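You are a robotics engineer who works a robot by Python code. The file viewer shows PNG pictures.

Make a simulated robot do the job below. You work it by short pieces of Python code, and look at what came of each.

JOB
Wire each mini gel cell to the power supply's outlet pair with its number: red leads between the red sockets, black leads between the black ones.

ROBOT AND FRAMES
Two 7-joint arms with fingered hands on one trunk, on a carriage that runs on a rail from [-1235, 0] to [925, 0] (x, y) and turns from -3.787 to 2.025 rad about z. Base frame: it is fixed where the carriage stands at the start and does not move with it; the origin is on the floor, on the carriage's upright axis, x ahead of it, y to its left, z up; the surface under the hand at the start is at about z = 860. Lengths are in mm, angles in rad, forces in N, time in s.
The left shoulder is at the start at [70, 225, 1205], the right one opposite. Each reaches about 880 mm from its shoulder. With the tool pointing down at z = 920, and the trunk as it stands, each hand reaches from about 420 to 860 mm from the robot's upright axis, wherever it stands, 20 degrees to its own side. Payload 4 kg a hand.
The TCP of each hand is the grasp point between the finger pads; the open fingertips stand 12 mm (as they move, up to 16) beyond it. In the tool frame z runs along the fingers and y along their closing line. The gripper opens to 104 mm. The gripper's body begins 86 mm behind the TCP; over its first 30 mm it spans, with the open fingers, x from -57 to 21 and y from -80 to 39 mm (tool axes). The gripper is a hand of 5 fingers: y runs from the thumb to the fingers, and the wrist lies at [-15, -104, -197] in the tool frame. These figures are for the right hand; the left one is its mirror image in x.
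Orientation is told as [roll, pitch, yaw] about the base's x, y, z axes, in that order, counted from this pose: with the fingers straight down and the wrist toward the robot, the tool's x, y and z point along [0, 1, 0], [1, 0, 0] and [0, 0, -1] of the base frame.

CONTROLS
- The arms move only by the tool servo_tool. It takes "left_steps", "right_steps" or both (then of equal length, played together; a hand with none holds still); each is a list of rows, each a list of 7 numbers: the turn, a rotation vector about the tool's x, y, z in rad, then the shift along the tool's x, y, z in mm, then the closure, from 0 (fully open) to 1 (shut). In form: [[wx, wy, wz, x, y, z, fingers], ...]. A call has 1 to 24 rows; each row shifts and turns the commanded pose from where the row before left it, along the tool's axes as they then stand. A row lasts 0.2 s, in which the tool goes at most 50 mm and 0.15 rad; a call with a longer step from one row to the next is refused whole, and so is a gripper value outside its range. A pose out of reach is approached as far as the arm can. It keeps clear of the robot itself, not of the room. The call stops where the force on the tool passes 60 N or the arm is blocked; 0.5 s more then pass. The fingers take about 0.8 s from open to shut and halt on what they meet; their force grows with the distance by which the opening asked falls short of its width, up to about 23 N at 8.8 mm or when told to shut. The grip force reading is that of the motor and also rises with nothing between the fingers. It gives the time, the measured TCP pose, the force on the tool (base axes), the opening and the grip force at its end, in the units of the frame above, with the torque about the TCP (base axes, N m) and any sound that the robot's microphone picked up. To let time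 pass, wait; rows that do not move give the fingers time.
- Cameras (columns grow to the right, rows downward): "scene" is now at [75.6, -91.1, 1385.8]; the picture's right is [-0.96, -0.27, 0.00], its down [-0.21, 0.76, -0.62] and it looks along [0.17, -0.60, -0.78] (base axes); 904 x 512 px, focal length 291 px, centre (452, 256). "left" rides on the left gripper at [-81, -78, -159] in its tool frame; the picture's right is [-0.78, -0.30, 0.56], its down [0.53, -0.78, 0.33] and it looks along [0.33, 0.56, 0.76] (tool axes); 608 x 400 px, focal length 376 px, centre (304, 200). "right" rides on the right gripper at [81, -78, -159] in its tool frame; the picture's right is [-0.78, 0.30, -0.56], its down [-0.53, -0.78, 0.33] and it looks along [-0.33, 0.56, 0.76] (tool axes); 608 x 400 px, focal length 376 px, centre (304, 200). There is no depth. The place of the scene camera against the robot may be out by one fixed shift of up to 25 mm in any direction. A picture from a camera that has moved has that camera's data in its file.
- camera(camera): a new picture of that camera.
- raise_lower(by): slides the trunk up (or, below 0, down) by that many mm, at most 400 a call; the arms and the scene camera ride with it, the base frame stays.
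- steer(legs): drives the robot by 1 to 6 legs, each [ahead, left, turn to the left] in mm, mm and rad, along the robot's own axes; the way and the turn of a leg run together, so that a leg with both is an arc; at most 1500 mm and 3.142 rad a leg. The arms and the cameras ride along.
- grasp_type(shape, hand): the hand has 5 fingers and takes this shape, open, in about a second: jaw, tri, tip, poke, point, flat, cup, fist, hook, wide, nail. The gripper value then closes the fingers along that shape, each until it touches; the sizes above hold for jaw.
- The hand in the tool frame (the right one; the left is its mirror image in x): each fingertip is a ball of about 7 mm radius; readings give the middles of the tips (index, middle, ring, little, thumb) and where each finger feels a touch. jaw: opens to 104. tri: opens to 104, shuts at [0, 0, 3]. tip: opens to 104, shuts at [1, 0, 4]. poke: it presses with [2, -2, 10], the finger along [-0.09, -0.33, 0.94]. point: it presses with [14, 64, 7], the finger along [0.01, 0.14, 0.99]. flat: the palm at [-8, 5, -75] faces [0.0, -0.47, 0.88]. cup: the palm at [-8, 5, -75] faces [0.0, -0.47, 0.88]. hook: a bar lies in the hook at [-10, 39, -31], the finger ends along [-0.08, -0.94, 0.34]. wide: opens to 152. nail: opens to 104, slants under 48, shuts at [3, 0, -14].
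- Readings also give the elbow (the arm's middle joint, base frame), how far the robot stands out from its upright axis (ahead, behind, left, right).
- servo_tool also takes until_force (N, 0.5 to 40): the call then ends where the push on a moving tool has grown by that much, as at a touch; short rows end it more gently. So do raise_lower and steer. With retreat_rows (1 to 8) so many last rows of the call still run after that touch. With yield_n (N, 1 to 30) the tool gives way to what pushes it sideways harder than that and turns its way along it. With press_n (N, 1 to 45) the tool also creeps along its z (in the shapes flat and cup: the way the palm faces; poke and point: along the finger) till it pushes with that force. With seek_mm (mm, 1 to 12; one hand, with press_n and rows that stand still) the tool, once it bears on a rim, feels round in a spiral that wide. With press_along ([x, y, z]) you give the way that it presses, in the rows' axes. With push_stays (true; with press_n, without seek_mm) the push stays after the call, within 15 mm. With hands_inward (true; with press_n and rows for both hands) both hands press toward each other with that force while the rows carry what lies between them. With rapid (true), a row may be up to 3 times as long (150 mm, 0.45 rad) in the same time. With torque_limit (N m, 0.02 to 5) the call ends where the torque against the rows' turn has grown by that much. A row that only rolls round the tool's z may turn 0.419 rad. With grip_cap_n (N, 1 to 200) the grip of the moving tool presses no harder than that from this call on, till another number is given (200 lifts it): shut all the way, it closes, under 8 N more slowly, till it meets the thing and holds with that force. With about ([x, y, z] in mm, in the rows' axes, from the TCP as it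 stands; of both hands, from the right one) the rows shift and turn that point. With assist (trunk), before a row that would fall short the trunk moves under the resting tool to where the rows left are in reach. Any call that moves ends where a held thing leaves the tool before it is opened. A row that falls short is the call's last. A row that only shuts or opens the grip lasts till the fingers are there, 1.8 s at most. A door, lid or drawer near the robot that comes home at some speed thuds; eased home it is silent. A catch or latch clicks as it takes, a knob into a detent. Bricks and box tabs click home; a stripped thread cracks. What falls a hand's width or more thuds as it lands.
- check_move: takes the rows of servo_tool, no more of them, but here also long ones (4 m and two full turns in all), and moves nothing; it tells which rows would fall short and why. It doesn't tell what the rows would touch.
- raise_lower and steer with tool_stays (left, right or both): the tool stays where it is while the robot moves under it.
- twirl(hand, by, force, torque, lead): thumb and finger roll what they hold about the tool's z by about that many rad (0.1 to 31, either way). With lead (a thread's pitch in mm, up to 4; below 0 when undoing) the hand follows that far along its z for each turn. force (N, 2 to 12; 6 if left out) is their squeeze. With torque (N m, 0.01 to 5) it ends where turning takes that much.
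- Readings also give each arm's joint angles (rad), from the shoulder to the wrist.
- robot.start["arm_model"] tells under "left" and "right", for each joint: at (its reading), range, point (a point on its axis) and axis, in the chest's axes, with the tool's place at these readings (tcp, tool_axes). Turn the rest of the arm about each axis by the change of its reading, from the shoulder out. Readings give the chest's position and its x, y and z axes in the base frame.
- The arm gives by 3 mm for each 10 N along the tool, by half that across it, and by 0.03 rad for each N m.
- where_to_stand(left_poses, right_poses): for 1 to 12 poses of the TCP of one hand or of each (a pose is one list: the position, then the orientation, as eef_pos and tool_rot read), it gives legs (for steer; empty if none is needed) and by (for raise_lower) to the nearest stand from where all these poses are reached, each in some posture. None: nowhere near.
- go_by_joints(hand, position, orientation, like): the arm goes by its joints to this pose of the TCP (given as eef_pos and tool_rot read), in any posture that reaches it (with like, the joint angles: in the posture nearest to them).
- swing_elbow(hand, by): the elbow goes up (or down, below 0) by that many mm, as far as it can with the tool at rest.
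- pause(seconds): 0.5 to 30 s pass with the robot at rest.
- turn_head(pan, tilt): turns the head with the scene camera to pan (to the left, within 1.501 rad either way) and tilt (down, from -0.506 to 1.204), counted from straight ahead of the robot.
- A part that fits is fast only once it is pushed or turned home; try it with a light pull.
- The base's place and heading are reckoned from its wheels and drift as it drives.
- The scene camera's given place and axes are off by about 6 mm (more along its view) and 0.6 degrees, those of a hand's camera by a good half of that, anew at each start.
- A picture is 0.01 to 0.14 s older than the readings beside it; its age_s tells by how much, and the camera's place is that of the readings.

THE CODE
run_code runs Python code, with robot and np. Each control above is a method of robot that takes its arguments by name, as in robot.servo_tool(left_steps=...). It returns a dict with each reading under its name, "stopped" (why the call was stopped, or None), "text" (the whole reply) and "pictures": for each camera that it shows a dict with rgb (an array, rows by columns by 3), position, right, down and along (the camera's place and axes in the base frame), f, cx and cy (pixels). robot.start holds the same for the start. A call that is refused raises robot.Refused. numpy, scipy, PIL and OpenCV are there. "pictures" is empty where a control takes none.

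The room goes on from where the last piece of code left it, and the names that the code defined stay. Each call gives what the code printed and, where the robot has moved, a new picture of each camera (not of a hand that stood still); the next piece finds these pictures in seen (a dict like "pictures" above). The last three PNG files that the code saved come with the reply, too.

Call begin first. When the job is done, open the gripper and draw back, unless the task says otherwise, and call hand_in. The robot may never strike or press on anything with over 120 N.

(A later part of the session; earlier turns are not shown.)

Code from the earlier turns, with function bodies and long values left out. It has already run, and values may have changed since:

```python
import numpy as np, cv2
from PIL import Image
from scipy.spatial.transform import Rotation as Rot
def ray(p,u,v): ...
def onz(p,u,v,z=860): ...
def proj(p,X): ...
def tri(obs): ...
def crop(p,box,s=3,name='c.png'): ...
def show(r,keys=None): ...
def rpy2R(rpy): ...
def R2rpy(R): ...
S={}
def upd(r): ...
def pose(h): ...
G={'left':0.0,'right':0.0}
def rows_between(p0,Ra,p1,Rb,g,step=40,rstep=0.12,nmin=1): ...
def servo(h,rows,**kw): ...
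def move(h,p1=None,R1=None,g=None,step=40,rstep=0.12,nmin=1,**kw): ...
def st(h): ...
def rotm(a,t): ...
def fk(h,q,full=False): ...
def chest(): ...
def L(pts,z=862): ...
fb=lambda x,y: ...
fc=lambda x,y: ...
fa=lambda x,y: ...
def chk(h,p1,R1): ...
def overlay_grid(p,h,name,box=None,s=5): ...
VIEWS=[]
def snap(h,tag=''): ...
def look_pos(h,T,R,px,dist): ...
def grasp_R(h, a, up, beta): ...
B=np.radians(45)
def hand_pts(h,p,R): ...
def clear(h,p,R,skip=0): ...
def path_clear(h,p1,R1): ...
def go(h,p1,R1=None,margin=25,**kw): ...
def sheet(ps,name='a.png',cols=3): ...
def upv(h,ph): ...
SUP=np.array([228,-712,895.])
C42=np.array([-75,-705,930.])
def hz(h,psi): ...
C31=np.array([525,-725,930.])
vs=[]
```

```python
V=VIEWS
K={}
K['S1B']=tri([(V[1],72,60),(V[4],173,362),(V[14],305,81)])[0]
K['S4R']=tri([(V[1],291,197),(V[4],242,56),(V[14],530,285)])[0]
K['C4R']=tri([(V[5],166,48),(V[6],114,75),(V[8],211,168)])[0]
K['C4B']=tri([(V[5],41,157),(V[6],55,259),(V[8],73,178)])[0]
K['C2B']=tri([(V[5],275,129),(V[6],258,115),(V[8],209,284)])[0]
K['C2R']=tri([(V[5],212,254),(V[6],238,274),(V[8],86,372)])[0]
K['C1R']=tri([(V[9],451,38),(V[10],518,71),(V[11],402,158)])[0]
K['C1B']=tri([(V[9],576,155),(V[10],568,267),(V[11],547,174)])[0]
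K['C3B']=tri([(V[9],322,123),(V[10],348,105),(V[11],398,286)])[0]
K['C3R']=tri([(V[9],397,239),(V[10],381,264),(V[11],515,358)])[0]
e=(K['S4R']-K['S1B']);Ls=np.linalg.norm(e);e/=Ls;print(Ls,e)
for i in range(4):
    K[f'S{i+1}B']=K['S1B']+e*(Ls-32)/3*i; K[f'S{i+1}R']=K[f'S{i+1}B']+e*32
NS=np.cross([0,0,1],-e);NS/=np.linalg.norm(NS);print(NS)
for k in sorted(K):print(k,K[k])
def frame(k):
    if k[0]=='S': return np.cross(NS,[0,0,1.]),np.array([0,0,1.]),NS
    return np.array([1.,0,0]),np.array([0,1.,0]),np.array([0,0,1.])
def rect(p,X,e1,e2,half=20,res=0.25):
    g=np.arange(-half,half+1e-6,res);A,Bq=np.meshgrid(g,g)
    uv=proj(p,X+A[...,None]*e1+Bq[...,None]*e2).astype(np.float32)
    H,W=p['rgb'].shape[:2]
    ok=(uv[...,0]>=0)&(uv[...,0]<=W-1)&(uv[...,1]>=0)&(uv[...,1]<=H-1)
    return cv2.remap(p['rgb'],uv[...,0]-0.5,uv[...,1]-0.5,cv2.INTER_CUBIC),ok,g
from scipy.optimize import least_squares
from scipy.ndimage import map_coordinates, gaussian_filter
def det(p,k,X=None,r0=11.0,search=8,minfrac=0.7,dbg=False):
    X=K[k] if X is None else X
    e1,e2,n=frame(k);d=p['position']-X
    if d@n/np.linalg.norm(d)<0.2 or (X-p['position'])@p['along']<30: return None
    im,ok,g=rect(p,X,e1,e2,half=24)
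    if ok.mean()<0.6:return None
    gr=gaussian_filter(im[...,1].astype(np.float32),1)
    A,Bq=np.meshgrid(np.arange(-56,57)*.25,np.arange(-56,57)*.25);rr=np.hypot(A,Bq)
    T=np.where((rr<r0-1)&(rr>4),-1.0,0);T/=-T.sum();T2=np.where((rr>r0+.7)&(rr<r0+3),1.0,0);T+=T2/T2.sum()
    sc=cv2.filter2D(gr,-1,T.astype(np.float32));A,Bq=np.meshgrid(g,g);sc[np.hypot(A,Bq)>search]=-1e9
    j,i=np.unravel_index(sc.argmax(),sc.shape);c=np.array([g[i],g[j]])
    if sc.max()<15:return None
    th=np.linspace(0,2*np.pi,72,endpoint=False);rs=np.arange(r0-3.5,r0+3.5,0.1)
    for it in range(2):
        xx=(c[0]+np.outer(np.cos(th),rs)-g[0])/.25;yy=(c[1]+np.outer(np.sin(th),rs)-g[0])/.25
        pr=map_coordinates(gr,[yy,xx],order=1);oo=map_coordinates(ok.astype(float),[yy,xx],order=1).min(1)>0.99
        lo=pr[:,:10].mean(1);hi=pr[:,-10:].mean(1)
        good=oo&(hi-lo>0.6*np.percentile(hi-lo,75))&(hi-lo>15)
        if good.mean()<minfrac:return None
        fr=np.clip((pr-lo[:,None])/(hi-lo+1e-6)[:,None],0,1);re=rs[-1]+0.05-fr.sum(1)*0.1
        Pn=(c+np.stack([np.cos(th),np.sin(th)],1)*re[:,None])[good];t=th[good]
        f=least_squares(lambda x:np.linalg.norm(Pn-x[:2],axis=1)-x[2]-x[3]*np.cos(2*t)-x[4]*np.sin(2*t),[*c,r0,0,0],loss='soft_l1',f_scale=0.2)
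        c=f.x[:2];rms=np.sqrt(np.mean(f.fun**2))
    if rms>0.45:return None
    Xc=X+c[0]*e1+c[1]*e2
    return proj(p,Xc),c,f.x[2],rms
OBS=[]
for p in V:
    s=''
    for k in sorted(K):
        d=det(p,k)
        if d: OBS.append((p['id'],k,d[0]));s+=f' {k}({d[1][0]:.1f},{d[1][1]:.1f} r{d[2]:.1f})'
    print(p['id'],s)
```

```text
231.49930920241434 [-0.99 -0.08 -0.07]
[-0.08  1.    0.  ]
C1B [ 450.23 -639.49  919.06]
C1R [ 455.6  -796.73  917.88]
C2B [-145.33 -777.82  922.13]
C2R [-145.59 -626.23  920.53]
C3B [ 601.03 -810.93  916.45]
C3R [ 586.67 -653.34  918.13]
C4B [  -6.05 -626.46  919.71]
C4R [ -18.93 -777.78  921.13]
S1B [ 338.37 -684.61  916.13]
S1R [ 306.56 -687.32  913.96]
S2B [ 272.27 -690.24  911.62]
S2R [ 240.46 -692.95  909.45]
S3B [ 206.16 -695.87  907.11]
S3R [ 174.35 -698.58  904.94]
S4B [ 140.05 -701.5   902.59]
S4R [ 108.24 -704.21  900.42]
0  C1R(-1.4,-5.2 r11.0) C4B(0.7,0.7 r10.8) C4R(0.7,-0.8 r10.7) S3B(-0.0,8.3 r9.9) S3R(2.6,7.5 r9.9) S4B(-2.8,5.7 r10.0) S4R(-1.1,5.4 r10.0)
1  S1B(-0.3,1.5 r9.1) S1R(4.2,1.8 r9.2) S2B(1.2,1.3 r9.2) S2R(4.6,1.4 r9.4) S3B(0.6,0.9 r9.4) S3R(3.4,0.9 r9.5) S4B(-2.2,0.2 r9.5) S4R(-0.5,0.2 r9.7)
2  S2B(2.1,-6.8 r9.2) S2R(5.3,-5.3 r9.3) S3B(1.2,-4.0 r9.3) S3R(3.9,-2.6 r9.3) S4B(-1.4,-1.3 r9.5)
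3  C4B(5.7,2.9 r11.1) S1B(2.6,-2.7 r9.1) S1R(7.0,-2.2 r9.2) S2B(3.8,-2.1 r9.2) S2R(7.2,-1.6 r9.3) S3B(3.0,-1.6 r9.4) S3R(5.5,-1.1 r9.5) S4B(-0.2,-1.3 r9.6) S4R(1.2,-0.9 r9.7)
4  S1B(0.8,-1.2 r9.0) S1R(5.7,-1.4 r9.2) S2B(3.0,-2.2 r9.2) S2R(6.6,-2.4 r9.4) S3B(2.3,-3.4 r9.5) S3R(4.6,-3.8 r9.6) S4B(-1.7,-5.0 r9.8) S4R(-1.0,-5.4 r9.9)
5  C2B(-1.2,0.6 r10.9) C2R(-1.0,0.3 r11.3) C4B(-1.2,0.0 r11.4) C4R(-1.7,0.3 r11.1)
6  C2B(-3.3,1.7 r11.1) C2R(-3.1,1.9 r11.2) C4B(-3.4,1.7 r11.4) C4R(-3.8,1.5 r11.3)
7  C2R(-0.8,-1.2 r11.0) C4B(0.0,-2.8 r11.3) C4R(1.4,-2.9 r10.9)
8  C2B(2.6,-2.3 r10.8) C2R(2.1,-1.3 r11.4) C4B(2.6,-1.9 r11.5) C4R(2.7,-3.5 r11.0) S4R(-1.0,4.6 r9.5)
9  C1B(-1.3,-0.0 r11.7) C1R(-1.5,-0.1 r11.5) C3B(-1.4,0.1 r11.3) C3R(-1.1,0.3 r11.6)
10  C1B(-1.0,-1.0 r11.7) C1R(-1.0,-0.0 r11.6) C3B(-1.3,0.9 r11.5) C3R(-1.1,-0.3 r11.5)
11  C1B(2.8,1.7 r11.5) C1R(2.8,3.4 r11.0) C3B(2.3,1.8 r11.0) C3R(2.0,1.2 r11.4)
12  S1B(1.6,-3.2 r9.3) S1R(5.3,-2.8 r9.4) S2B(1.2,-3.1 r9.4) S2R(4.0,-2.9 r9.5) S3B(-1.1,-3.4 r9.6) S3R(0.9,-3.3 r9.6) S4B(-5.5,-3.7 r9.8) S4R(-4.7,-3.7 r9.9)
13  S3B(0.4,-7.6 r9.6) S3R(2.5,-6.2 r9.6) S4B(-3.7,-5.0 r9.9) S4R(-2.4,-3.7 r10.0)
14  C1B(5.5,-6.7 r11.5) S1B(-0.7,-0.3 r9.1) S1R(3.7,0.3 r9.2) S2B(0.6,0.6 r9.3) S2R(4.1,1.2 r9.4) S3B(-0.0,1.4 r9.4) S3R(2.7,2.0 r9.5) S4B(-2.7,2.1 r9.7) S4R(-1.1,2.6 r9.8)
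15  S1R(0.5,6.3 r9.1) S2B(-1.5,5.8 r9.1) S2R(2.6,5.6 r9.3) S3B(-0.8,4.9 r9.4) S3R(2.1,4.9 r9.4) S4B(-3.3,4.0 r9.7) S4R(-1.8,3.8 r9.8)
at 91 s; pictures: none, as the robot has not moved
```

```python
CAL={'right':np.zeros(6),'left':np.zeros(6),'scene':np.zeros(6)}
def cor(p,cal=None):
    cal=CAL[p['h']] if cal is None else cal
    Rc=np.array([p['right'],p['down'],p['along']]).T
    Rc=Rot.from_matrix(Rc).as_matrix()
    R2=Rc@Rot.from_rotvec(cal[3:6]).as_matrix()
    q=dict(p);q['position']=p['position']+Rc@cal[:3];q['right'],q['down'],q['along']=R2.T
    return q
names=sorted(K)
def ba(OBS,extra=False):
    def un(x):
        return {'right':x[:6],'left':x[6:12]},dict(zip(names,x[16:].reshape(-1,3))),{'right':x[12:14],'left':x[14:16]}
    def res(x):
        cal,KK,ex=un(x);out=[];cache={}
        for i,k,uv in OBS:
            p=VIEWS[i]
            if i not in cache:cache[i]=cor(p,cal[p['h']])
            u=proj(cache[i],KK[k])-[304,200];f,k1=ex[p['h']]
            u=u*(1+f+k1*(u@u)/375.7**2)+[304,200]
            out.append(u-uv)
        return np.concatenate([np.ravel(out),x[:3]/10,x[6:9]/10,x[3:6]*30,x[9:12]*30,x[12:16]*(10 if extra else 1e5)])
    x0=np.concatenate([CAL['right'],CAL['left'],np.zeros(4)]+[K[k] for k in names])
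    f=least_squares(res,x0,loss='soft_l1',f_scale=0.7,x_scale='jac')
    cal,KK,ex=un(f.x);e=f.fun[:2*len(OBS)].reshape(-1,2)
    print('rms',np.sqrt((e**2).mean()),{h:(cal[h][:3],cal[h][3:]*1000) for h in cal},{h:ex[h]*100 for h in ex})
    ids=np.array([o[0] for o in OBS])
    for i in sorted(set(ids)): print(i,e[ids==i].mean(0),e[ids==i].std(0))
    return cal,KK
cal,KK=ba(OBS)
cal2,KK2=ba(OBS,True)
for k in names:print(k,KK[k],KK2[k])
```

```text
rms 0.7519322059324113 {'right': (array([ 1.23,  1.6 , -6.91]), array([ 1.92, -4.71, -1.28])), 'left': (array([-3.21, -5.93,  1.97]), array([-16.7 ,   0.85,   0.78]))} {'right': array([ 0., -0.]), 'left': array([ 0., -0.])}
0 [0.01 0.16] [0.16 0.26]
1 [-0.07 -0.6 ] [0.09 0.39]
2 [ 0.04 -0.32] [0.1  0.18]
3 [1.58 0.28] [0.69 0.22]
4 [-0.6   0.05] [0.33 0.11]
5 [0.16 0.45] [0.09 0.13]
6 [-1.64 -1.38] [0.28 0.49]
7 [ 0.53 -0.09] [0.17 0.31]
8 [-0.28  0.69] [0.37 0.36]
9 [-0.2   0.38] [0.13 0.31]
10 [0.23 0.06] [0.37 0.13]
11 [-0.35 -0.15] [0.28 0.34]
12 [-0.28  0.16] [0.13 0.14]
13 [ 0.84 -0.94] [0.25 0.43]
14 [0.17 1.02] [0.21 0.52]
15 [-0.11 -1.41] [0.09 0.65]
rms 0.7416027679800601 {'right': (array([ 1.23,  1.55, -6.92]), array([ 1.79, -4.8 , -1.34])), 'left': (array([-3.39, -6.2 ,  0.82]), array([-17.11,   1.98,   0.68]))} {'right': array([ 0.09, -0.21]), 'left': array([ 0.82, -0.77])}
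0 [-0.01  0.16] [0.15 0.25]
1 [-0.07 -0.6 ] [0.15 0.4 ]
2 [ 0.02 -0.4 ] [0.1  0.18]
3 [1.62 0.29] [0.7  0.21]
4 [-0.59  0.05] [0.32 0.11]
5 [0.16 0.46] [0.09 0.15]
6 [-1.63 -1.35] [0.27 0.48]
7 [ 0.51 -0.1 ] [0.15 0.29]
8 [-0.27  0.72] [0.38 0.33]
9 [-0.23  0.36] [0.12 0.51]
10 [0.21 0.08] [0.35 0.09]
11 [-0.33 -0.12] [0.42 0.17]
12 [-0.24  0.16] [0.21 0.14]
13 [ 0.71 -0.77] [0.21 0.29]
14 [0.15 1.1 ] [0.29 0.59]
15 [-0.09 -1.23] [0.13 0.55]
C1B [ 451.75 -642.14  920.29] [ 451.46 -642.22  920.12]
C1R [ 458.92 -796.69  920.11] [ 458.96 -796.66  920.21]
C2B [-145.49 -776.76  921.71] [-145.47 -776.65  921.79]
C2R [-146.42 -623.01  919.62] [-146.45 -623.02  919.57]
C3B [ 602.04 -807.61  920.89] [ 601.88 -807.33  920.97]
C3R [ 588.1  -654.39  919.78] [ 588.33 -654.71  919.17]
C4B [  -4.16 -623.19  919.48] [  -4.12 -623.17  919.5 ]
C4R [ -17.09 -778.    919.42] [ -17.11 -777.93  919.46]
S1B [ 348.2  -693.9   901.82] [ 348.43 -694.46  901.  ]
S1R [ 318.46 -695.54  901.04] [ 318.48 -695.72  900.73]
S2B [ 278.47 -697.55  900.22] [ 278.45 -697.49  900.25]
S2R [ 248.46 -698.66  900.2 ] [ 248.47 -698.56  900.27]
S3B [ 208.62 -700.33  900.02] [ 208.7  -700.19  900.15]
S3R [ 178.77 -701.56  899.98] [ 178.87 -701.45  900.09]
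S4B [ 138.72 -703.2   899.98] [ 138.75 -703.18  899.99]
S4R [ 109.37 -703.65  901.22] [ 109.28 -703.67  901.16]
at 91 s; pictures: none, as the robot has not moved
```

```python
K.update(KK);CAL.update(cal)
def rad(k): return 9.5 if k[0]=='S' else 11.2
r=go('left',[480,-500,1120],rpy2R([0,0,-np.pi/2]))
for i in range(6):
    p=dict(robot.camera(camera='left')['pictures']['left']);p['h']='left'
    P0,Rr=pose('left')
    ds=[det(cor(p),k,r0=rad(k)) for k in ['C1B','C1R','S1R','S2R']]
    print(S['time_s'],P0,np.array(S['left_tool_rot'])*1000,'cam',p['position'],p['along']*1000,'rel',Rr.T@(p['position']-P0),[d[0] for d in ds if d],S['chest position'])
    upd(robot.pause(seconds=0.5))
```

```text
92.1 [ 480.  -501.9 1118.9] [    7.     0. -1568.] cam [ 396.8 -424.2 1277.2] [ 338.9 -554.8 -759.8] rel [ -81.87  -77.93 -158.88] [array([392.59, 179.7 ]), array([339.23,  94.02]), array([484.22,  80.9 ]), array([546.98,  35.55])] [202.4, -0.0, 1205.4]
92.6 [ 479.7 -502.1 1119. ] [    6.     0. -1570.] cam [ 396.5 -424.2 1277.2] [ 338.6 -555.4 -759.5] rel [ -82.19  -77.97 -158.7 ] [array([392.47, 180.04]), array([339.14,  94.44]), array([483.98,  81.3 ]), array([546.7 ,  36.03])] [202.1, -0.3, 1205.4]
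93.1 [ 479.7 -502.2 1119. ] [    6.     0. -1570.] cam [ 396.5 -424.3 1277.2] [ 338.7 -555.3 -759.5] rel [ -82.19  -77.97 -158.7 ] [array([392.49, 180.06]), array([339.17,  94.42]), array([484.03,  81.31]), array([546.77,  36.03])] [202.0, -0.4, 1205.4]
93.6 [ 479.7 -502.2 1119. ] [    5.     0. -1566.] cam [ 396.5 -424.4 1277.2] [ 338.8 -555.3 -759.5] rel [ -82.03  -78.2  -158.61] [array([392.52, 180.07]), array([339.2 ,  94.43]), array([484.05,  81.34]), array([546.81,  36.04])] [202.0, -0.4, 1205.4]
94.1 [ 479.7 -502.2 1119. ] [    5.     1. -1568.] cam [ 396.4 -424.4 1277.2] [ 338.7 -555.3 -759.5] rel [ -82.29  -78.19 -158.54] [array([392.5 , 180.08]), array([339.16,  94.49]), array([484.02,  81.35]), array([546.77,  36.05])] [202.0, -0.4, 1205.4]
94.6 [ 479.7 -502.2 1119. ] [    5.     1. -1568.] cam [ 396.4 -424.4 1277.2] [ 338.7 -555.3 -759.5] rel [ -82.29  -78.19 -158.54] [array([392.49, 180.09]), array([339.14,  94.49]), array([484.02,  81.36]), array([546.76,  36.06])] [202.0, -0.4, 1205.4]
at 95 s; pictures: scene, left
```

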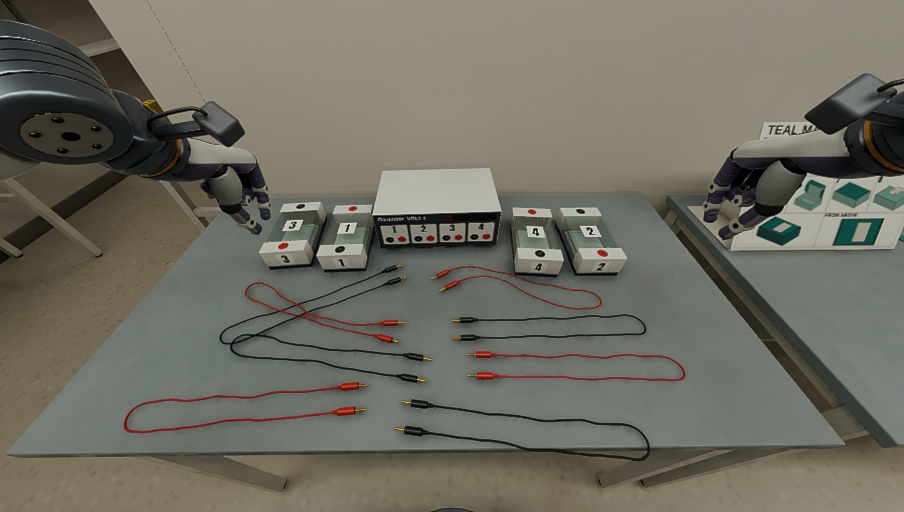

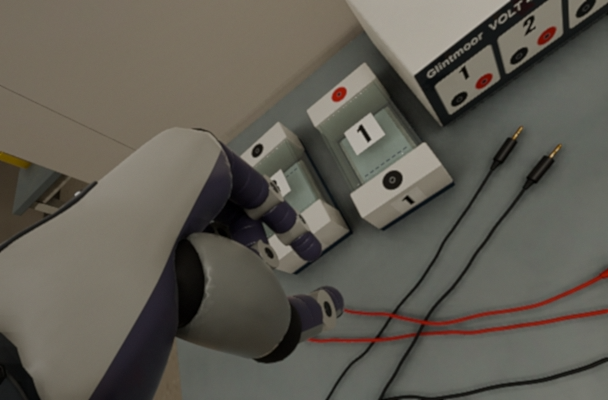

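```python
def snap(h,tag='',wait=0.5):
    if wait: upd(robot.pause(seconds=wait))
    r=robot.camera(camera=h); p=dict(r['pictures'][h]); p['S']=dict(S); p['h']=h; p['tag']=tag
    VIEWS.append(p); p['id']=len(VIEWS)-1
    return p
snap('left');snap('right')
e=K['S4B']-K['S2B'];e[2]=0;e/=np.linalg.norm(e);NS=np.cross([0,0,1],-e);print(NS)
def detall(ps,keys=None,verbose=False,search=7):
    O=[]
    for p in ps:
        s=''
        for k in (keys or names):
            d=det(cor(p),k,r0=rad(k),search=search)
            if d: O.append((p['id'],k,d[0]));s+=f' {k}({d[1][0]:.1f},{d[1][1]:.1f} r{d[2]:.1f})'
        if verbose:print(p['id'],s)
    return O
OBS=detall(VIEWS,verbose=True)
SN=[f'S{i}{c}' for i in (1,2,3,4) for c in 'BR'];CN=[k for k in names if k[0]=='C']
def ba2(OBS,sp=0.5,sr=0.0015):
    ids=sorted(set(o[0] for o in OBS));nv=len(ids)
    def un(x):
        cal={'right':x[:6],'left':x[6:12]};x0,y0,z0,th,pitch,pair,zc=x[12:19]
        e=np.array([-np.cos(th),-np.sin(th),0]);KK={}
        for j,k in enumerate(SN):KK[k]=np.array([x0,y0,z0])+e*((j//2-1.5)*pitch+(j%2-.5)*pair)
        for j,k in enumerate(CN):KK[k]=np.array([x[19+2*j],x[20+2*j],zc])
        return cal,KK,dict(zip(ids,x[35:].reshape(-1,6)))
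    byv={i:[o for o in OBS if o[0]==i] for i in ids}
    def res(x):
        cal,KK,dv=un(x);out=[]
        for i in ids:
            p=VIEWS[i];q=cor(p,cal[p['h']]+dv[i]*[sp,sp,sp,sr,sr,sr])
            out.append((proj(q,np.array([KK[o[1]] for o in byv[i]]))-np.array([o[2] for o in byv[i]])).ravel()/0.15)
        return np.concatenate(out+[x[:3]/4,x[6:9]/4,x[3:6]/.007,x[9:12]/.007,x[35:]])
    x0=np.concatenate([CAL['right'],CAL['left'],[228,-699,900,0.04,70,30,920]]+[K[k][:2] for k in CN]+[np.zeros(6*nv)])
    f=least_squares(res,x0,loss='soft_l1',f_scale=2,x_scale='jac')
    cal,KK,dv=un(f.x);cov=np.sqrt(np.diag(np.linalg.inv(f.jac.T@f.jac)))
    print('rms px',np.sqrt((f.fun[:2*len(OBS)]**2).mean())*.15,'dv rms',np.sqrt((f.x[35:].reshape(-1,6)**2).mean(0)))
    print({h:(cal[h][:3],cal[h][3:]*1000) for h in cal},f.x[12:19],'\nsd',cov[:19])
    return cal,KK,dv,f.x[15]
cal,KK,dv,th=ba2(OBS)
for i in dv:print(i,dv[i])
for k in names:print(k,KK[k])
```

```text
[-0.04  1.    0.  ]
0  C1R(0.6,-1.3 r11.1) C4B(0.3,0.3 r10.9) C4R(0.2,0.3 r10.8) S1B(0.5,2.2 r9.3) S1R(0.3,1.8 r9.3) S2B(0.4,1.4 r9.3) S2R(0.5,1.3 r9.3) S3B(0.5,1.0 r9.3) S3R(0.4,0.8 r9.2) S4B(0.3,0.3 r9.3) S4R(-0.2,0.3 r9.3)
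1  S1B(0.1,-0.3 r9.6) S1R(0.1,-0.4 r9.6) S2B(-0.0,-0.5 r9.6) S2R(-0.2,-0.6 r9.6) S3B(-0.5,-0.8 r9.6) S3R(-0.6,-1.1 r9.5) S4B(-1.0,-1.6 r9.5) S4R(-1.5,-2.0 r9.5)
2  S1B(0.2,-1.2 r9.8) S1R(0.1,-0.7 r9.7) S2B(0.1,-0.2 r9.8) S2R(0.0,-0.2 r9.7) S3B(-0.1,-0.2 r9.7) S3R(-0.2,-0.3 r9.6) S4B(-0.5,-0.5 r9.7)
3  C4B(-0.5,-0.7 r11.4) S1B(0.8,1.8 r9.7) S1R(0.9,1.8 r9.7) S2B(1.0,2.0 r9.8) S2R(1.1,2.0 r9.6) S3B(1.0,1.8 r9.7) S3R(1.0,1.6 r9.6) S4B(1.0,1.4 r9.6) S4R(0.8,0.8 r9.5)
4  S1B(0.0,-0.2 r9.7) S1R(0.1,-0.4 r9.7) S2B(0.0,-0.6 r9.8) S2R(0.0,-0.6 r9.7) S3B(-0.3,-0.8 r9.8) S3R(-0.5,-1.1 r9.7) S4B(-0.9,-1.5 r9.8) S4R(-1.1,-1.7 r9.7)
5  C2B(0.3,-0.4 r11.1) C2R(0.4,-0.3 r11.5) C4B(0.2,-0.1 r11.6) C4R(0.4,-0.5 r11.4)
6  C2B(-1.6,0.2 r11.4) C2R(-1.3,1.2 r11.5) C4B(-1.5,1.3 r11.7) C4R(-1.6,0.8 r11.6)
7  C2R(0.7,1.4 r11.0) C4B(0.4,1.2 r11.2) C4R(0.8,1.7 r11.0)
8  C2B(1.4,0.2 r10.9) C2R(0.3,-0.4 r11.5) C4B(0.6,-0.3 r11.7) C4R(0.5,-1.6 r11.2) S4R(0.1,-0.2 r9.8)
9  C1B(-0.4,-0.4 r11.6) C1R(-0.3,0.2 r11.2) C3B(-0.1,0.1 r11.0) C3R(-0.3,-0.5 r11.5)
10  C1B(0.5,-0.0 r11.7) C1R(0.1,-0.0 r11.4) C3B(-0.2,-0.2 r11.3) C3R(0.2,0.1 r11.5)
11  C1B(-0.3,0.5 r11.6) C1R(0.1,0.5 r11.1) C3B(0.7,0.1 r10.9) C3R(0.0,0.2 r11.5)
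12  S1B(-0.3,-0.7 r9.4) S1R(-0.2,-0.5 r9.5) S2B(-0.3,-0.2 r9.5) S2R(-0.2,-0.0 r9.5) S3B(-0.3,0.1 r9.6) S3R(-0.2,0.2 r9.5) S4B(-0.1,0.2 r9.6) S4R(-0.2,0.1 r9.5)
13  S1R(0.4,-1.3 r9.6) S2B(0.4,-0.6 r9.6) S2R(0.5,-0.5 r9.6) S3B(0.6,-0.2 r9.7) S3R(0.7,-0.1 r9.6) S4B(1.0,-0.1 r9.8) S4R(0.9,-0.7 r9.7)
14  C1B(0.8,-0.5 r11.0) S1B(-0.3,0.1 r9.5) S1R(0.3,0.4 r9.5) S2B(0.7,0.8 r9.7) S2R(1.0,0.9 r9.6) S3B(1.0,1.0 r9.7) S3R(1.1,1.0 r9.6) S4B(1.1,1.0 r9.9) S4R(0.6,0.6 r9.7)
15  S1B(-1.8,-0.4 r9.5) S1R(-1.1,-0.5 r9.5) S2B(-0.6,-0.3 r9.6) S2R(-0.5,-0.3 r9.7) S3B(-0.6,-0.3 r9.8) S3R(-0.8,-0.4 r9.7) S4B(-1.3,-0.5 r9.9) S4R(-2.0,-0.7 r9.8)
16  C1B(0.3,1.4 r11.2) C1R(-0.5,3.1 r10.9) C3B(-1.0,2.9 r10.7) S1B(0.3,-2.2 r9.4) S1R(0.0,-2.1 r9.5) S2B(-0.3,-2.0 r9.5) S2R(-0.1,-1.9 r9.6)
17  C2B(0.7,1.2 r10.8) C2R(1.3,0.6 r11.2) C4B(0.8,0.2 r11.3) C4R(0.7,0.1 r11.0) S4R(-0.7,-0.3 r9.4)
rms px 0.049432629620616925 dv rms [0.57 0.58 0.98 0.59 0.74 0.56]
{'right': (array([ 0.24,  1.87, -5.78]), array([ 3.15, -2.99, -2.25])), 'left': (array([-2.69, -1.28,  2.35]), array([-3.17, -0.51, -1.09]))} [ 228.42 -699.93  899.49    0.04   70.09   29.98  919.79] 
sd [0.49 0.44 0.66 0.   0.   0.   0.52 0.5  0.66 0.   0.   0.   0.23 0.48 0.53 0.   0.08 0.05 0.48]
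0 [ 0.03  0.4  -0.33 -0.56 -0.21 -0.39]
1 [-0.18 -0.65  0.55  0.56  0.42 -0.35]
2 [ 0.08 -0.05 -0.38 -0.08  0.39 -0.13]
3 [ 1.54  0.43  0.7   0.07  1.85 -0.22]
4 [-0.11  0.03 -0.7   0.34 -0.22 -0.24]
5 [-0.05  0.35 -0.86 -0.36 -0.34  0.57]
6 [-1.38 -1.06 -0.82  1.06 -1.84  0.24]
7 [ 0.29 -0.21  1.48 -0.35  0.28  1.03]
8 [-0.73  0.6   0.68 -0.69 -0.91  0.26]
9 [ 0.08  0.12  2.   -0.11 -0.31  0.44]
10 [ 0.06 -0.37 -0.37  0.29 -0.04 -0.03]
11 [-0.48 -0.38 -0.42 -0.48  0.23 -1.18]
12 [-0.06  0.54  0.24 -0.35 -0.07  0.74]
13 [-0.19 -0.29 -2.32  1.05  0.61  0.62]
14 [ 0.33  1.19 -0.86 -0.95  0.36  0.06]
15 [ 0.34 -1.17  0.8   1.    0.03 -0.72]
16 [-0.17  0.33  0.81 -0.44 -0.87 -0.08]
17 [ 0.57  0.12 -0.27  0.18  0.45 -0.77]
C1B [ 452.63 -642.09  919.79]
C1R [ 458.5  -797.09  919.79]
C2B [-145.43 -778.09  919.79]
C2R [-145.63 -622.92  919.79]
C3B [ 602.13 -809.4   919.79]
C3R [ 588.25 -654.88  919.79]
C4B [  -4.18 -622.79  919.79]
C4R [ -16.87 -777.44  919.79]
S1B [ 348.47 -695.45  899.49]
S1R [ 318.51 -696.57  899.49]
S2B [ 278.43 -698.06  899.49]
S2R [ 248.46 -699.18  899.49]
S3B [ 208.38 -700.68  899.49]
S3R [ 178.42 -701.8   899.49]
S4B [ 138.34 -703.3   899.49]
S4R [ 108.38 -704.42  899.49]
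at 96 s; pictures: scene
```

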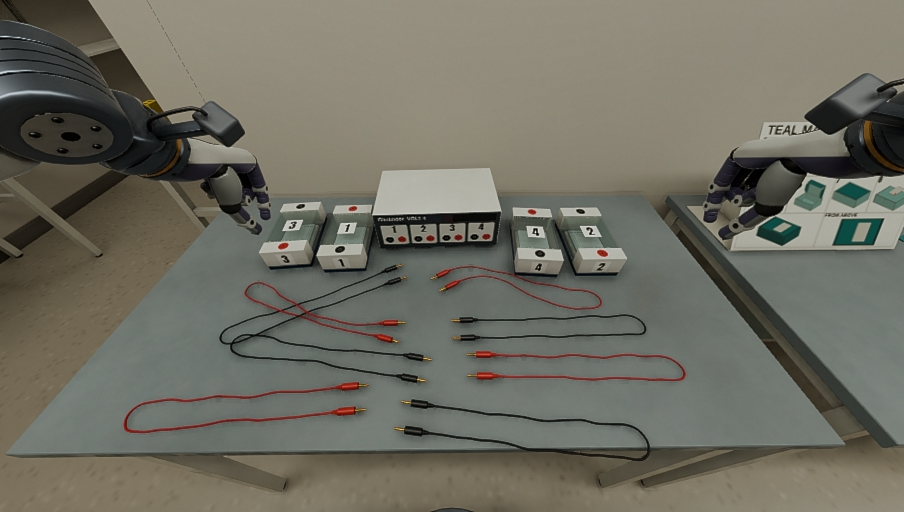

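```python
K.update(KK);CAL.update(cal);NS=np.array([-np.sin(th),np.cos(th),0]);print(NS)
ps=snap('scene')
man={'S1B':(389.5,239),'S4R':(486.5,236),'C3R':(283,245.5),'C2R':(602.5,252.5),'C1R':(352.5,208),'C4R':(532,211.5)}
def fit_view(p,obs,prior=(15,0.015),base=None,sig=0.3):
    base=CAL[p['h']] if base is None else base
    X=np.array([K[k] for k,uv in obs]);U=np.array([uv for k,uv in obs])
    sc=np.array([prior[0]]*3+[prior[1]]*3)
    f=least_squares(lambda x:np.concatenate([(proj(cor(p,base+x*sc),X)-U).ravel()/sig,x]),np.zeros(6),loss='soft_l1',f_scale=2)
    return base+f.x*sc,np.sqrt((f.fun[:-6]**2).mean())*sig
CAL['scene'],e=fit_view(ps,list(man.items()));print(CAL['scene'],e)
O=detall([ps],verbose=True)
CAL['scene'],e=fit_view(ps,[(k,uv) for i,k,uv in O],sig=0.1);print(CAL['scene']*[1,1,1,1000,1000,1000],e)
SC0=cor(ps)
go('left',[600,-430,1150],rpy2R([0,0,-np.pi/2]))
go('right',[190,-420,1340],rpy2R([0,0,0]));st('right')
upd(robot.turn_head(pan=0,tilt=0.2))
p=cor(snap('scene'))
P,R=pose('right');c=proj(p,P);s=6
box=(int(c[0]-100),int(c[1]-130),int(c[0]+100),int(c[1]+30))
im=np.array(Image.fromarray(p['rgb']).crop(box).resize(((box[2]-box[0])*s,(box[3]-box[1])*s),Image.BICUBIC))
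for y in range(-70,71,10):
    for z in range(-80,21,10):
        u=(proj(p,P+R@np.array([0,y,z]))-box[:2])*s
        cv2.circle(im,(int(u[0]),int(u[1])),3,(255,0,0) if (y,z)!=(0,0) else (0,255,0),-1)
Image.fromarray(im).save('a.png');print(S['right_fingertips'])
```

```text
[-0.04  1.    0.  ]
[ 1.53 -1.53 13.34 -0.   -0.    0.  ] 0.15735561022910174
18  C1B(-1.1,2.2 r10.9) C1R(-1.4,2.7 r10.9) C2B(1.1,2.9 r10.8) C2R(0.8,2.1 r11.0) C3B(-2.2,3.3 r10.9) C3R(-2.0,2.2 r10.9) C4B(0.5,1.8 r10.9) C4R(0.4,2.9 r10.9) S1B(-0.2,-2.3 r9.6) S1R(-0.2,-2.1 r9.5) S2B(-0.3,-2.3 r9.6) S2R(-0.4,-2.1 r9.5) S3B(-0.4,-2.2 r9.6) S3R(-0.2,-2.2 r9.5) S4B(-0.3,-2.1 r9.6) S4R(-0.4,-2.4 r9.5)
[ 1.79 -2.03 12.42  0.4  -2.37  0.96] 0.039831150916753016
NOT MOVED right hand would fall short: row 7, 8 (row 7: joint 6, 7 at its end (1 is at the shoulder); short by 7.0 mm and 0.035 rad; another posture of the arm reaches the last pose; with assist the robot looks for a place from which the rows are in reach)
right [-148.9, -452.3, 1148.3] [0.006, -0.002, -1.571] F [0.4, 0.6, 0.3] w 13.5 gf 0.0 q [2.501, 1.44, -2.068, 2.175, -1.66, 1.365, -2.409] elb [-359.0, -108.6, 1251.6]
[[0.9, 15.2, 3.9], [-7.9, -3.6, -46.8], [-25.8, -5.8, -56.2], [-36.1, -7.2, -62.1], [-0.3, -16.4, 2.9]]
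at 100 s; pictures: scene, left, a.png
```

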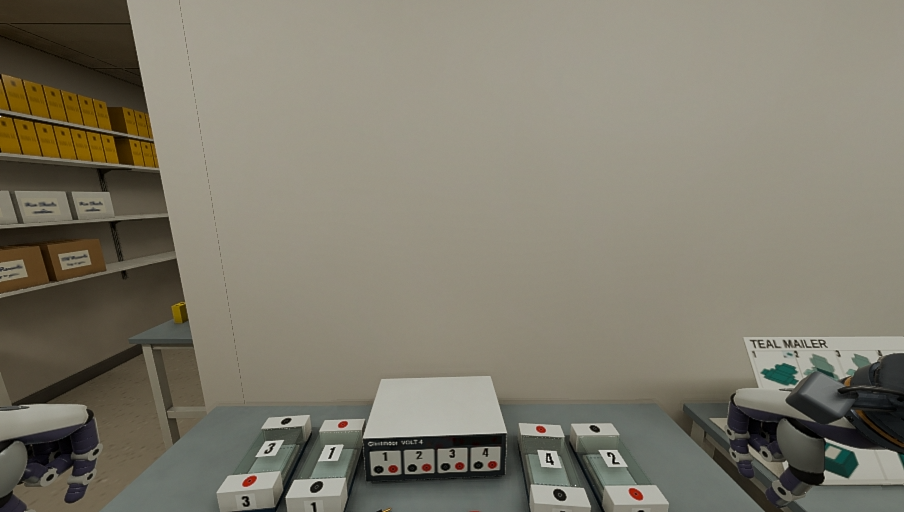

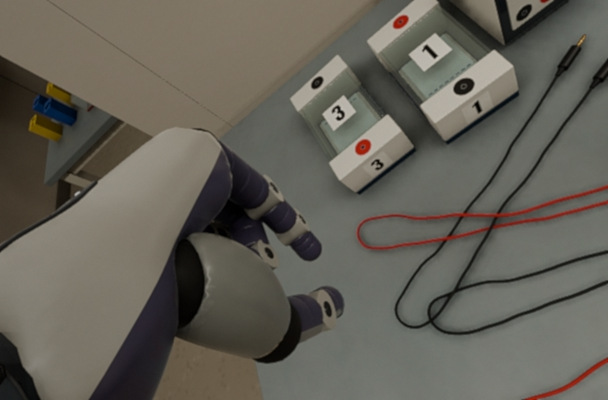

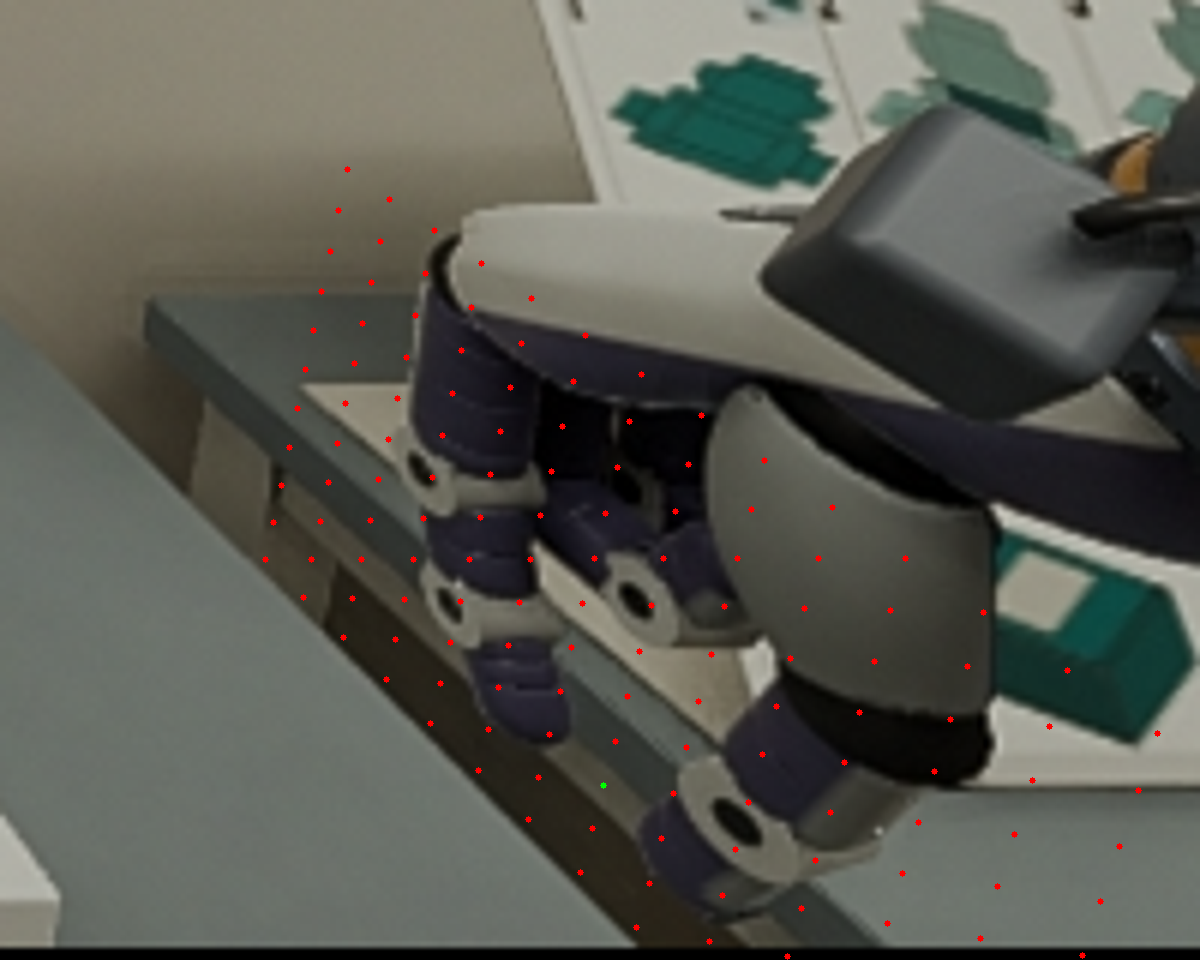

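```python
go('right',[50,-450,1360],rpy2R([0,0,-0.47]));st('right')
p0=snap('scene',wait=1.0)
Rc=np.array([ps['right'],ps['down'],ps['along']]).T;shift=Rc@CAL['scene'][:3];print(shift)
Rc2=np.array([p0['right'],p0['down'],p0['along']]).T
cal=np.concatenate([Rc2.T@shift,CAL['scene'][3:]])
O=[(k,d[0]) for k in names for d in [det(cor(p0,cal),k,r0=rad(k))] if d];print(len(O))
cal2,e=fit_view(p0,O,prior=(5,0.005),base=cal,sig=0.1);print(cal,cal2,e,Rc2@cal2[:3])
p=cor(p0,cal2)
P,R=pose('right');c=proj(p,P);s=6
box=(int(c[0]-100),int(c[1]-130),int(c[0]+100),int(c[1]+30))
im=np.array(Image.fromarray(p['rgb']).crop(box).resize(((box[2]-box[0])*s,(box[3]-box[1])*s),Image.BICUBIC))
for y in range(-70,71,10):
    for z in range(-80,21,10):
        u=(proj(p,P+R@np.array([0,y,z]))-box[:2])*s
        cv2.circle(im,(int(u[0]),int(u[1])),3,(255,0,0) if (y,z)!=(0,0) else (0,255,0),-1)
Image.fromarray(im).save('a.png');print(S['right_fingertips'])
```

```text
NOT MOVED right hand would fall short: row 6 (row 6: joint 6, 7 at its end (1 is at the shoulder); short by 5.0 mm and 0.017 rad; another posture of the arm reaches the last pose; with assist the robot looks for a place from which the rows are in reach)
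right [-149.2, -452.4, 1148.1] [0.006, -0.002, -1.571] F [-0.2, -0.1, 0.1] w 13.5 gf 0.1 q [2.501, 1.438, -2.068, 2.175, -1.66, 1.365, -2.409] elb [-359.0, -108.6, 1251.6]
[ -1.89 -10.1   -7.49]
16
[ 1.79  5.33 11.4   0.   -0.    0.  ] [ 1.76  3.81 12.09  0.   -0.    0.  ] 0.033156967093409595 [ -1.87 -11.07  -6.14]
[[0.9, 15.2, 3.9], [-7.9, -3.6, -46.8], [-25.8, -5.8, -56.2], [-36.1, -7.2, -62.1], [-0.3, -16.4, 2.9]]
at 101 s; pictures: scene, a.png
```

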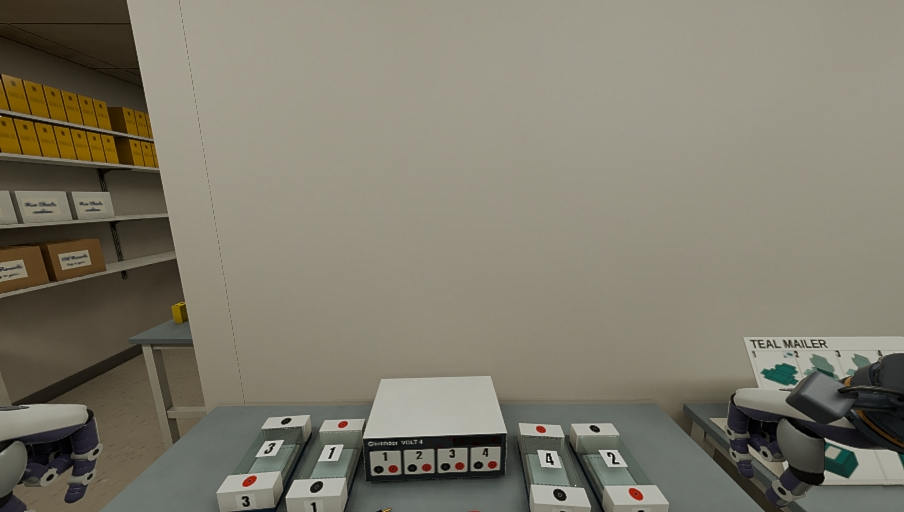

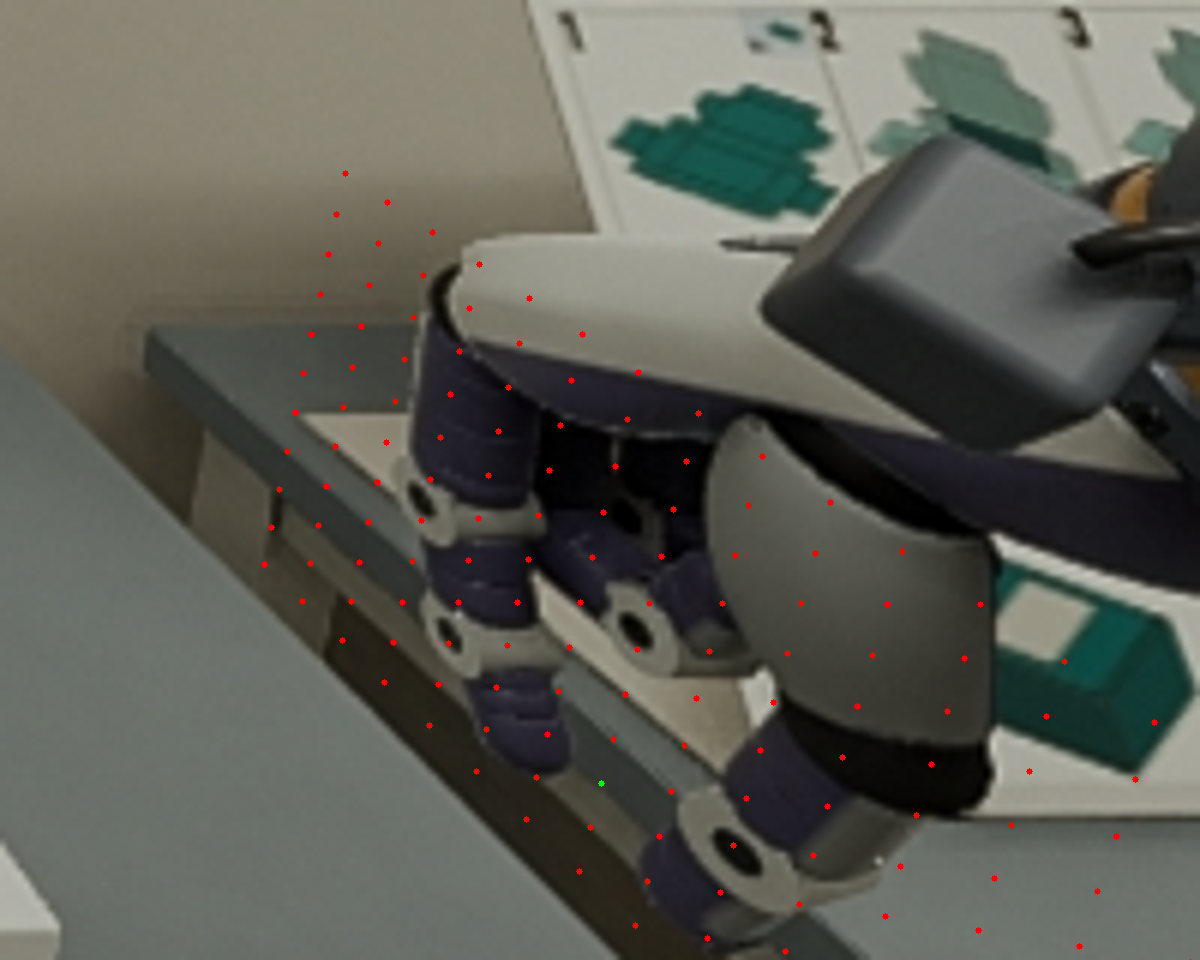

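```python
SHIFT=np.array([-1.9,-10.5,-6.8]);SROT=CAL['scene'][3:].copy()
def scene(wait=0.5,fit=True,keys=None):
    p0=snap('scene',wait=wait)
    Rc2=np.array([p0['right'],p0['down'],p0['along']]).T
    cal=np.concatenate([Rc2.T@SHIFT,SROT])
    if fit:
        O=[(k,d[0]) for k in (keys or names) for d in [det(cor(p0,cal),k,r0=rad(k))] if d]
        if len(O)>=3:
            cal2,e=fit_view(p0,O,prior=(3,0.003),base=cal,sig=0.1);print('scene fit',len(O),round(e,2),Rc2@cal2[:3]-SHIFT);cal=cal2
    return cor(p0,cal)
def gridpic(p,h,name,plane='yz',s=6):
    P,R=pose(h);c=proj(p,P)
    box=(int(c[0]-100),int(c[1]-110),int(c[0]+100),int(c[1]+30))
    im=np.array(Image.fromarray(p['rgb']).crop(box).resize(((box[2]-box[0])*s,(box[3]-box[1])*s),Image.BICUBIC))
    for y in range(-70,71,10):
        for z in range(-80,21,10):
            u=(proj(p,P+R@np.array([0,y,z] if plane=='yz' else [y,0,z]))-box[:2])*s
            cv2.circle(im,(int(u[0]),int(u[1])),3,(255,0,0) if (y,z)!=(0,0) else (0,255,0),-1)
    for t in S[h+'_fingertips']:
        u=(proj(p,P+R@np.array(t))-box[:2])*s;cv2.circle(im,(int(u[0]),int(u[1])),5,(0,255,255),-1)
    Image.fromarray(im).save(name)
go('right',[120,-500,1350],rpy2R([0,0,-np.pi/2]));st('right')
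p=scene();print(p['position']);gridpic(p,'right','a.png','xz')
for yaw in [-0.3,-0.5,-0.7]:
    if go('right',[80,-500,1370],rpy2R([0,0,yaw])):break
st('right')
p=scene();gridpic(p,'right','b.png','yz')
```

```text
right [119.3, -496.8, 1349.0] [0.002, -0.001, -1.572] F [-0.5, -0.9, 0.2] w 13.5 gf 0.0 q [2.557, 0.487, -1.808, 1.606, -1.272, 1.484, -2.073] elb [-169.0, -239.7, 1460.6]
scene fit 16 0.04 [-0.22 -0.95  1.01]
[ 197.78 -184.95 1459.11]
NOT MOVED right hand would fall short: row 6, 7 (row 6: joint 7 at its end (1 is at the shoulder); short by 5.0 mm and 0.14 rad; another posture of the arm reaches the last pose; with assist the robot looks for a place from which the rows are in reach)
NOT MOVED right hand would fall short: row 6 (row 6: joint 7 at its end (1 is at the shoulder); short by 5.0 mm and 0.122 rad; another posture of the arm reaches the last pose; with assist the robot looks for a place from which the rows are in reach)
right [79.0, -502.4, 1369.2] [-0.007, 0.0, -0.699] F [1.1, 1.0, -0.2] w 13.5 gf 0.0 q [2.117, 0.627, -1.222, 1.435, -1.229, 1.614, -3.012] elb [-210.6, -308.9, 1359.0]
scene fit 16 0.04 [-0.31 -0.79  0.89]
at 108 s; pictures: scene, right, a.png, b.png
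```

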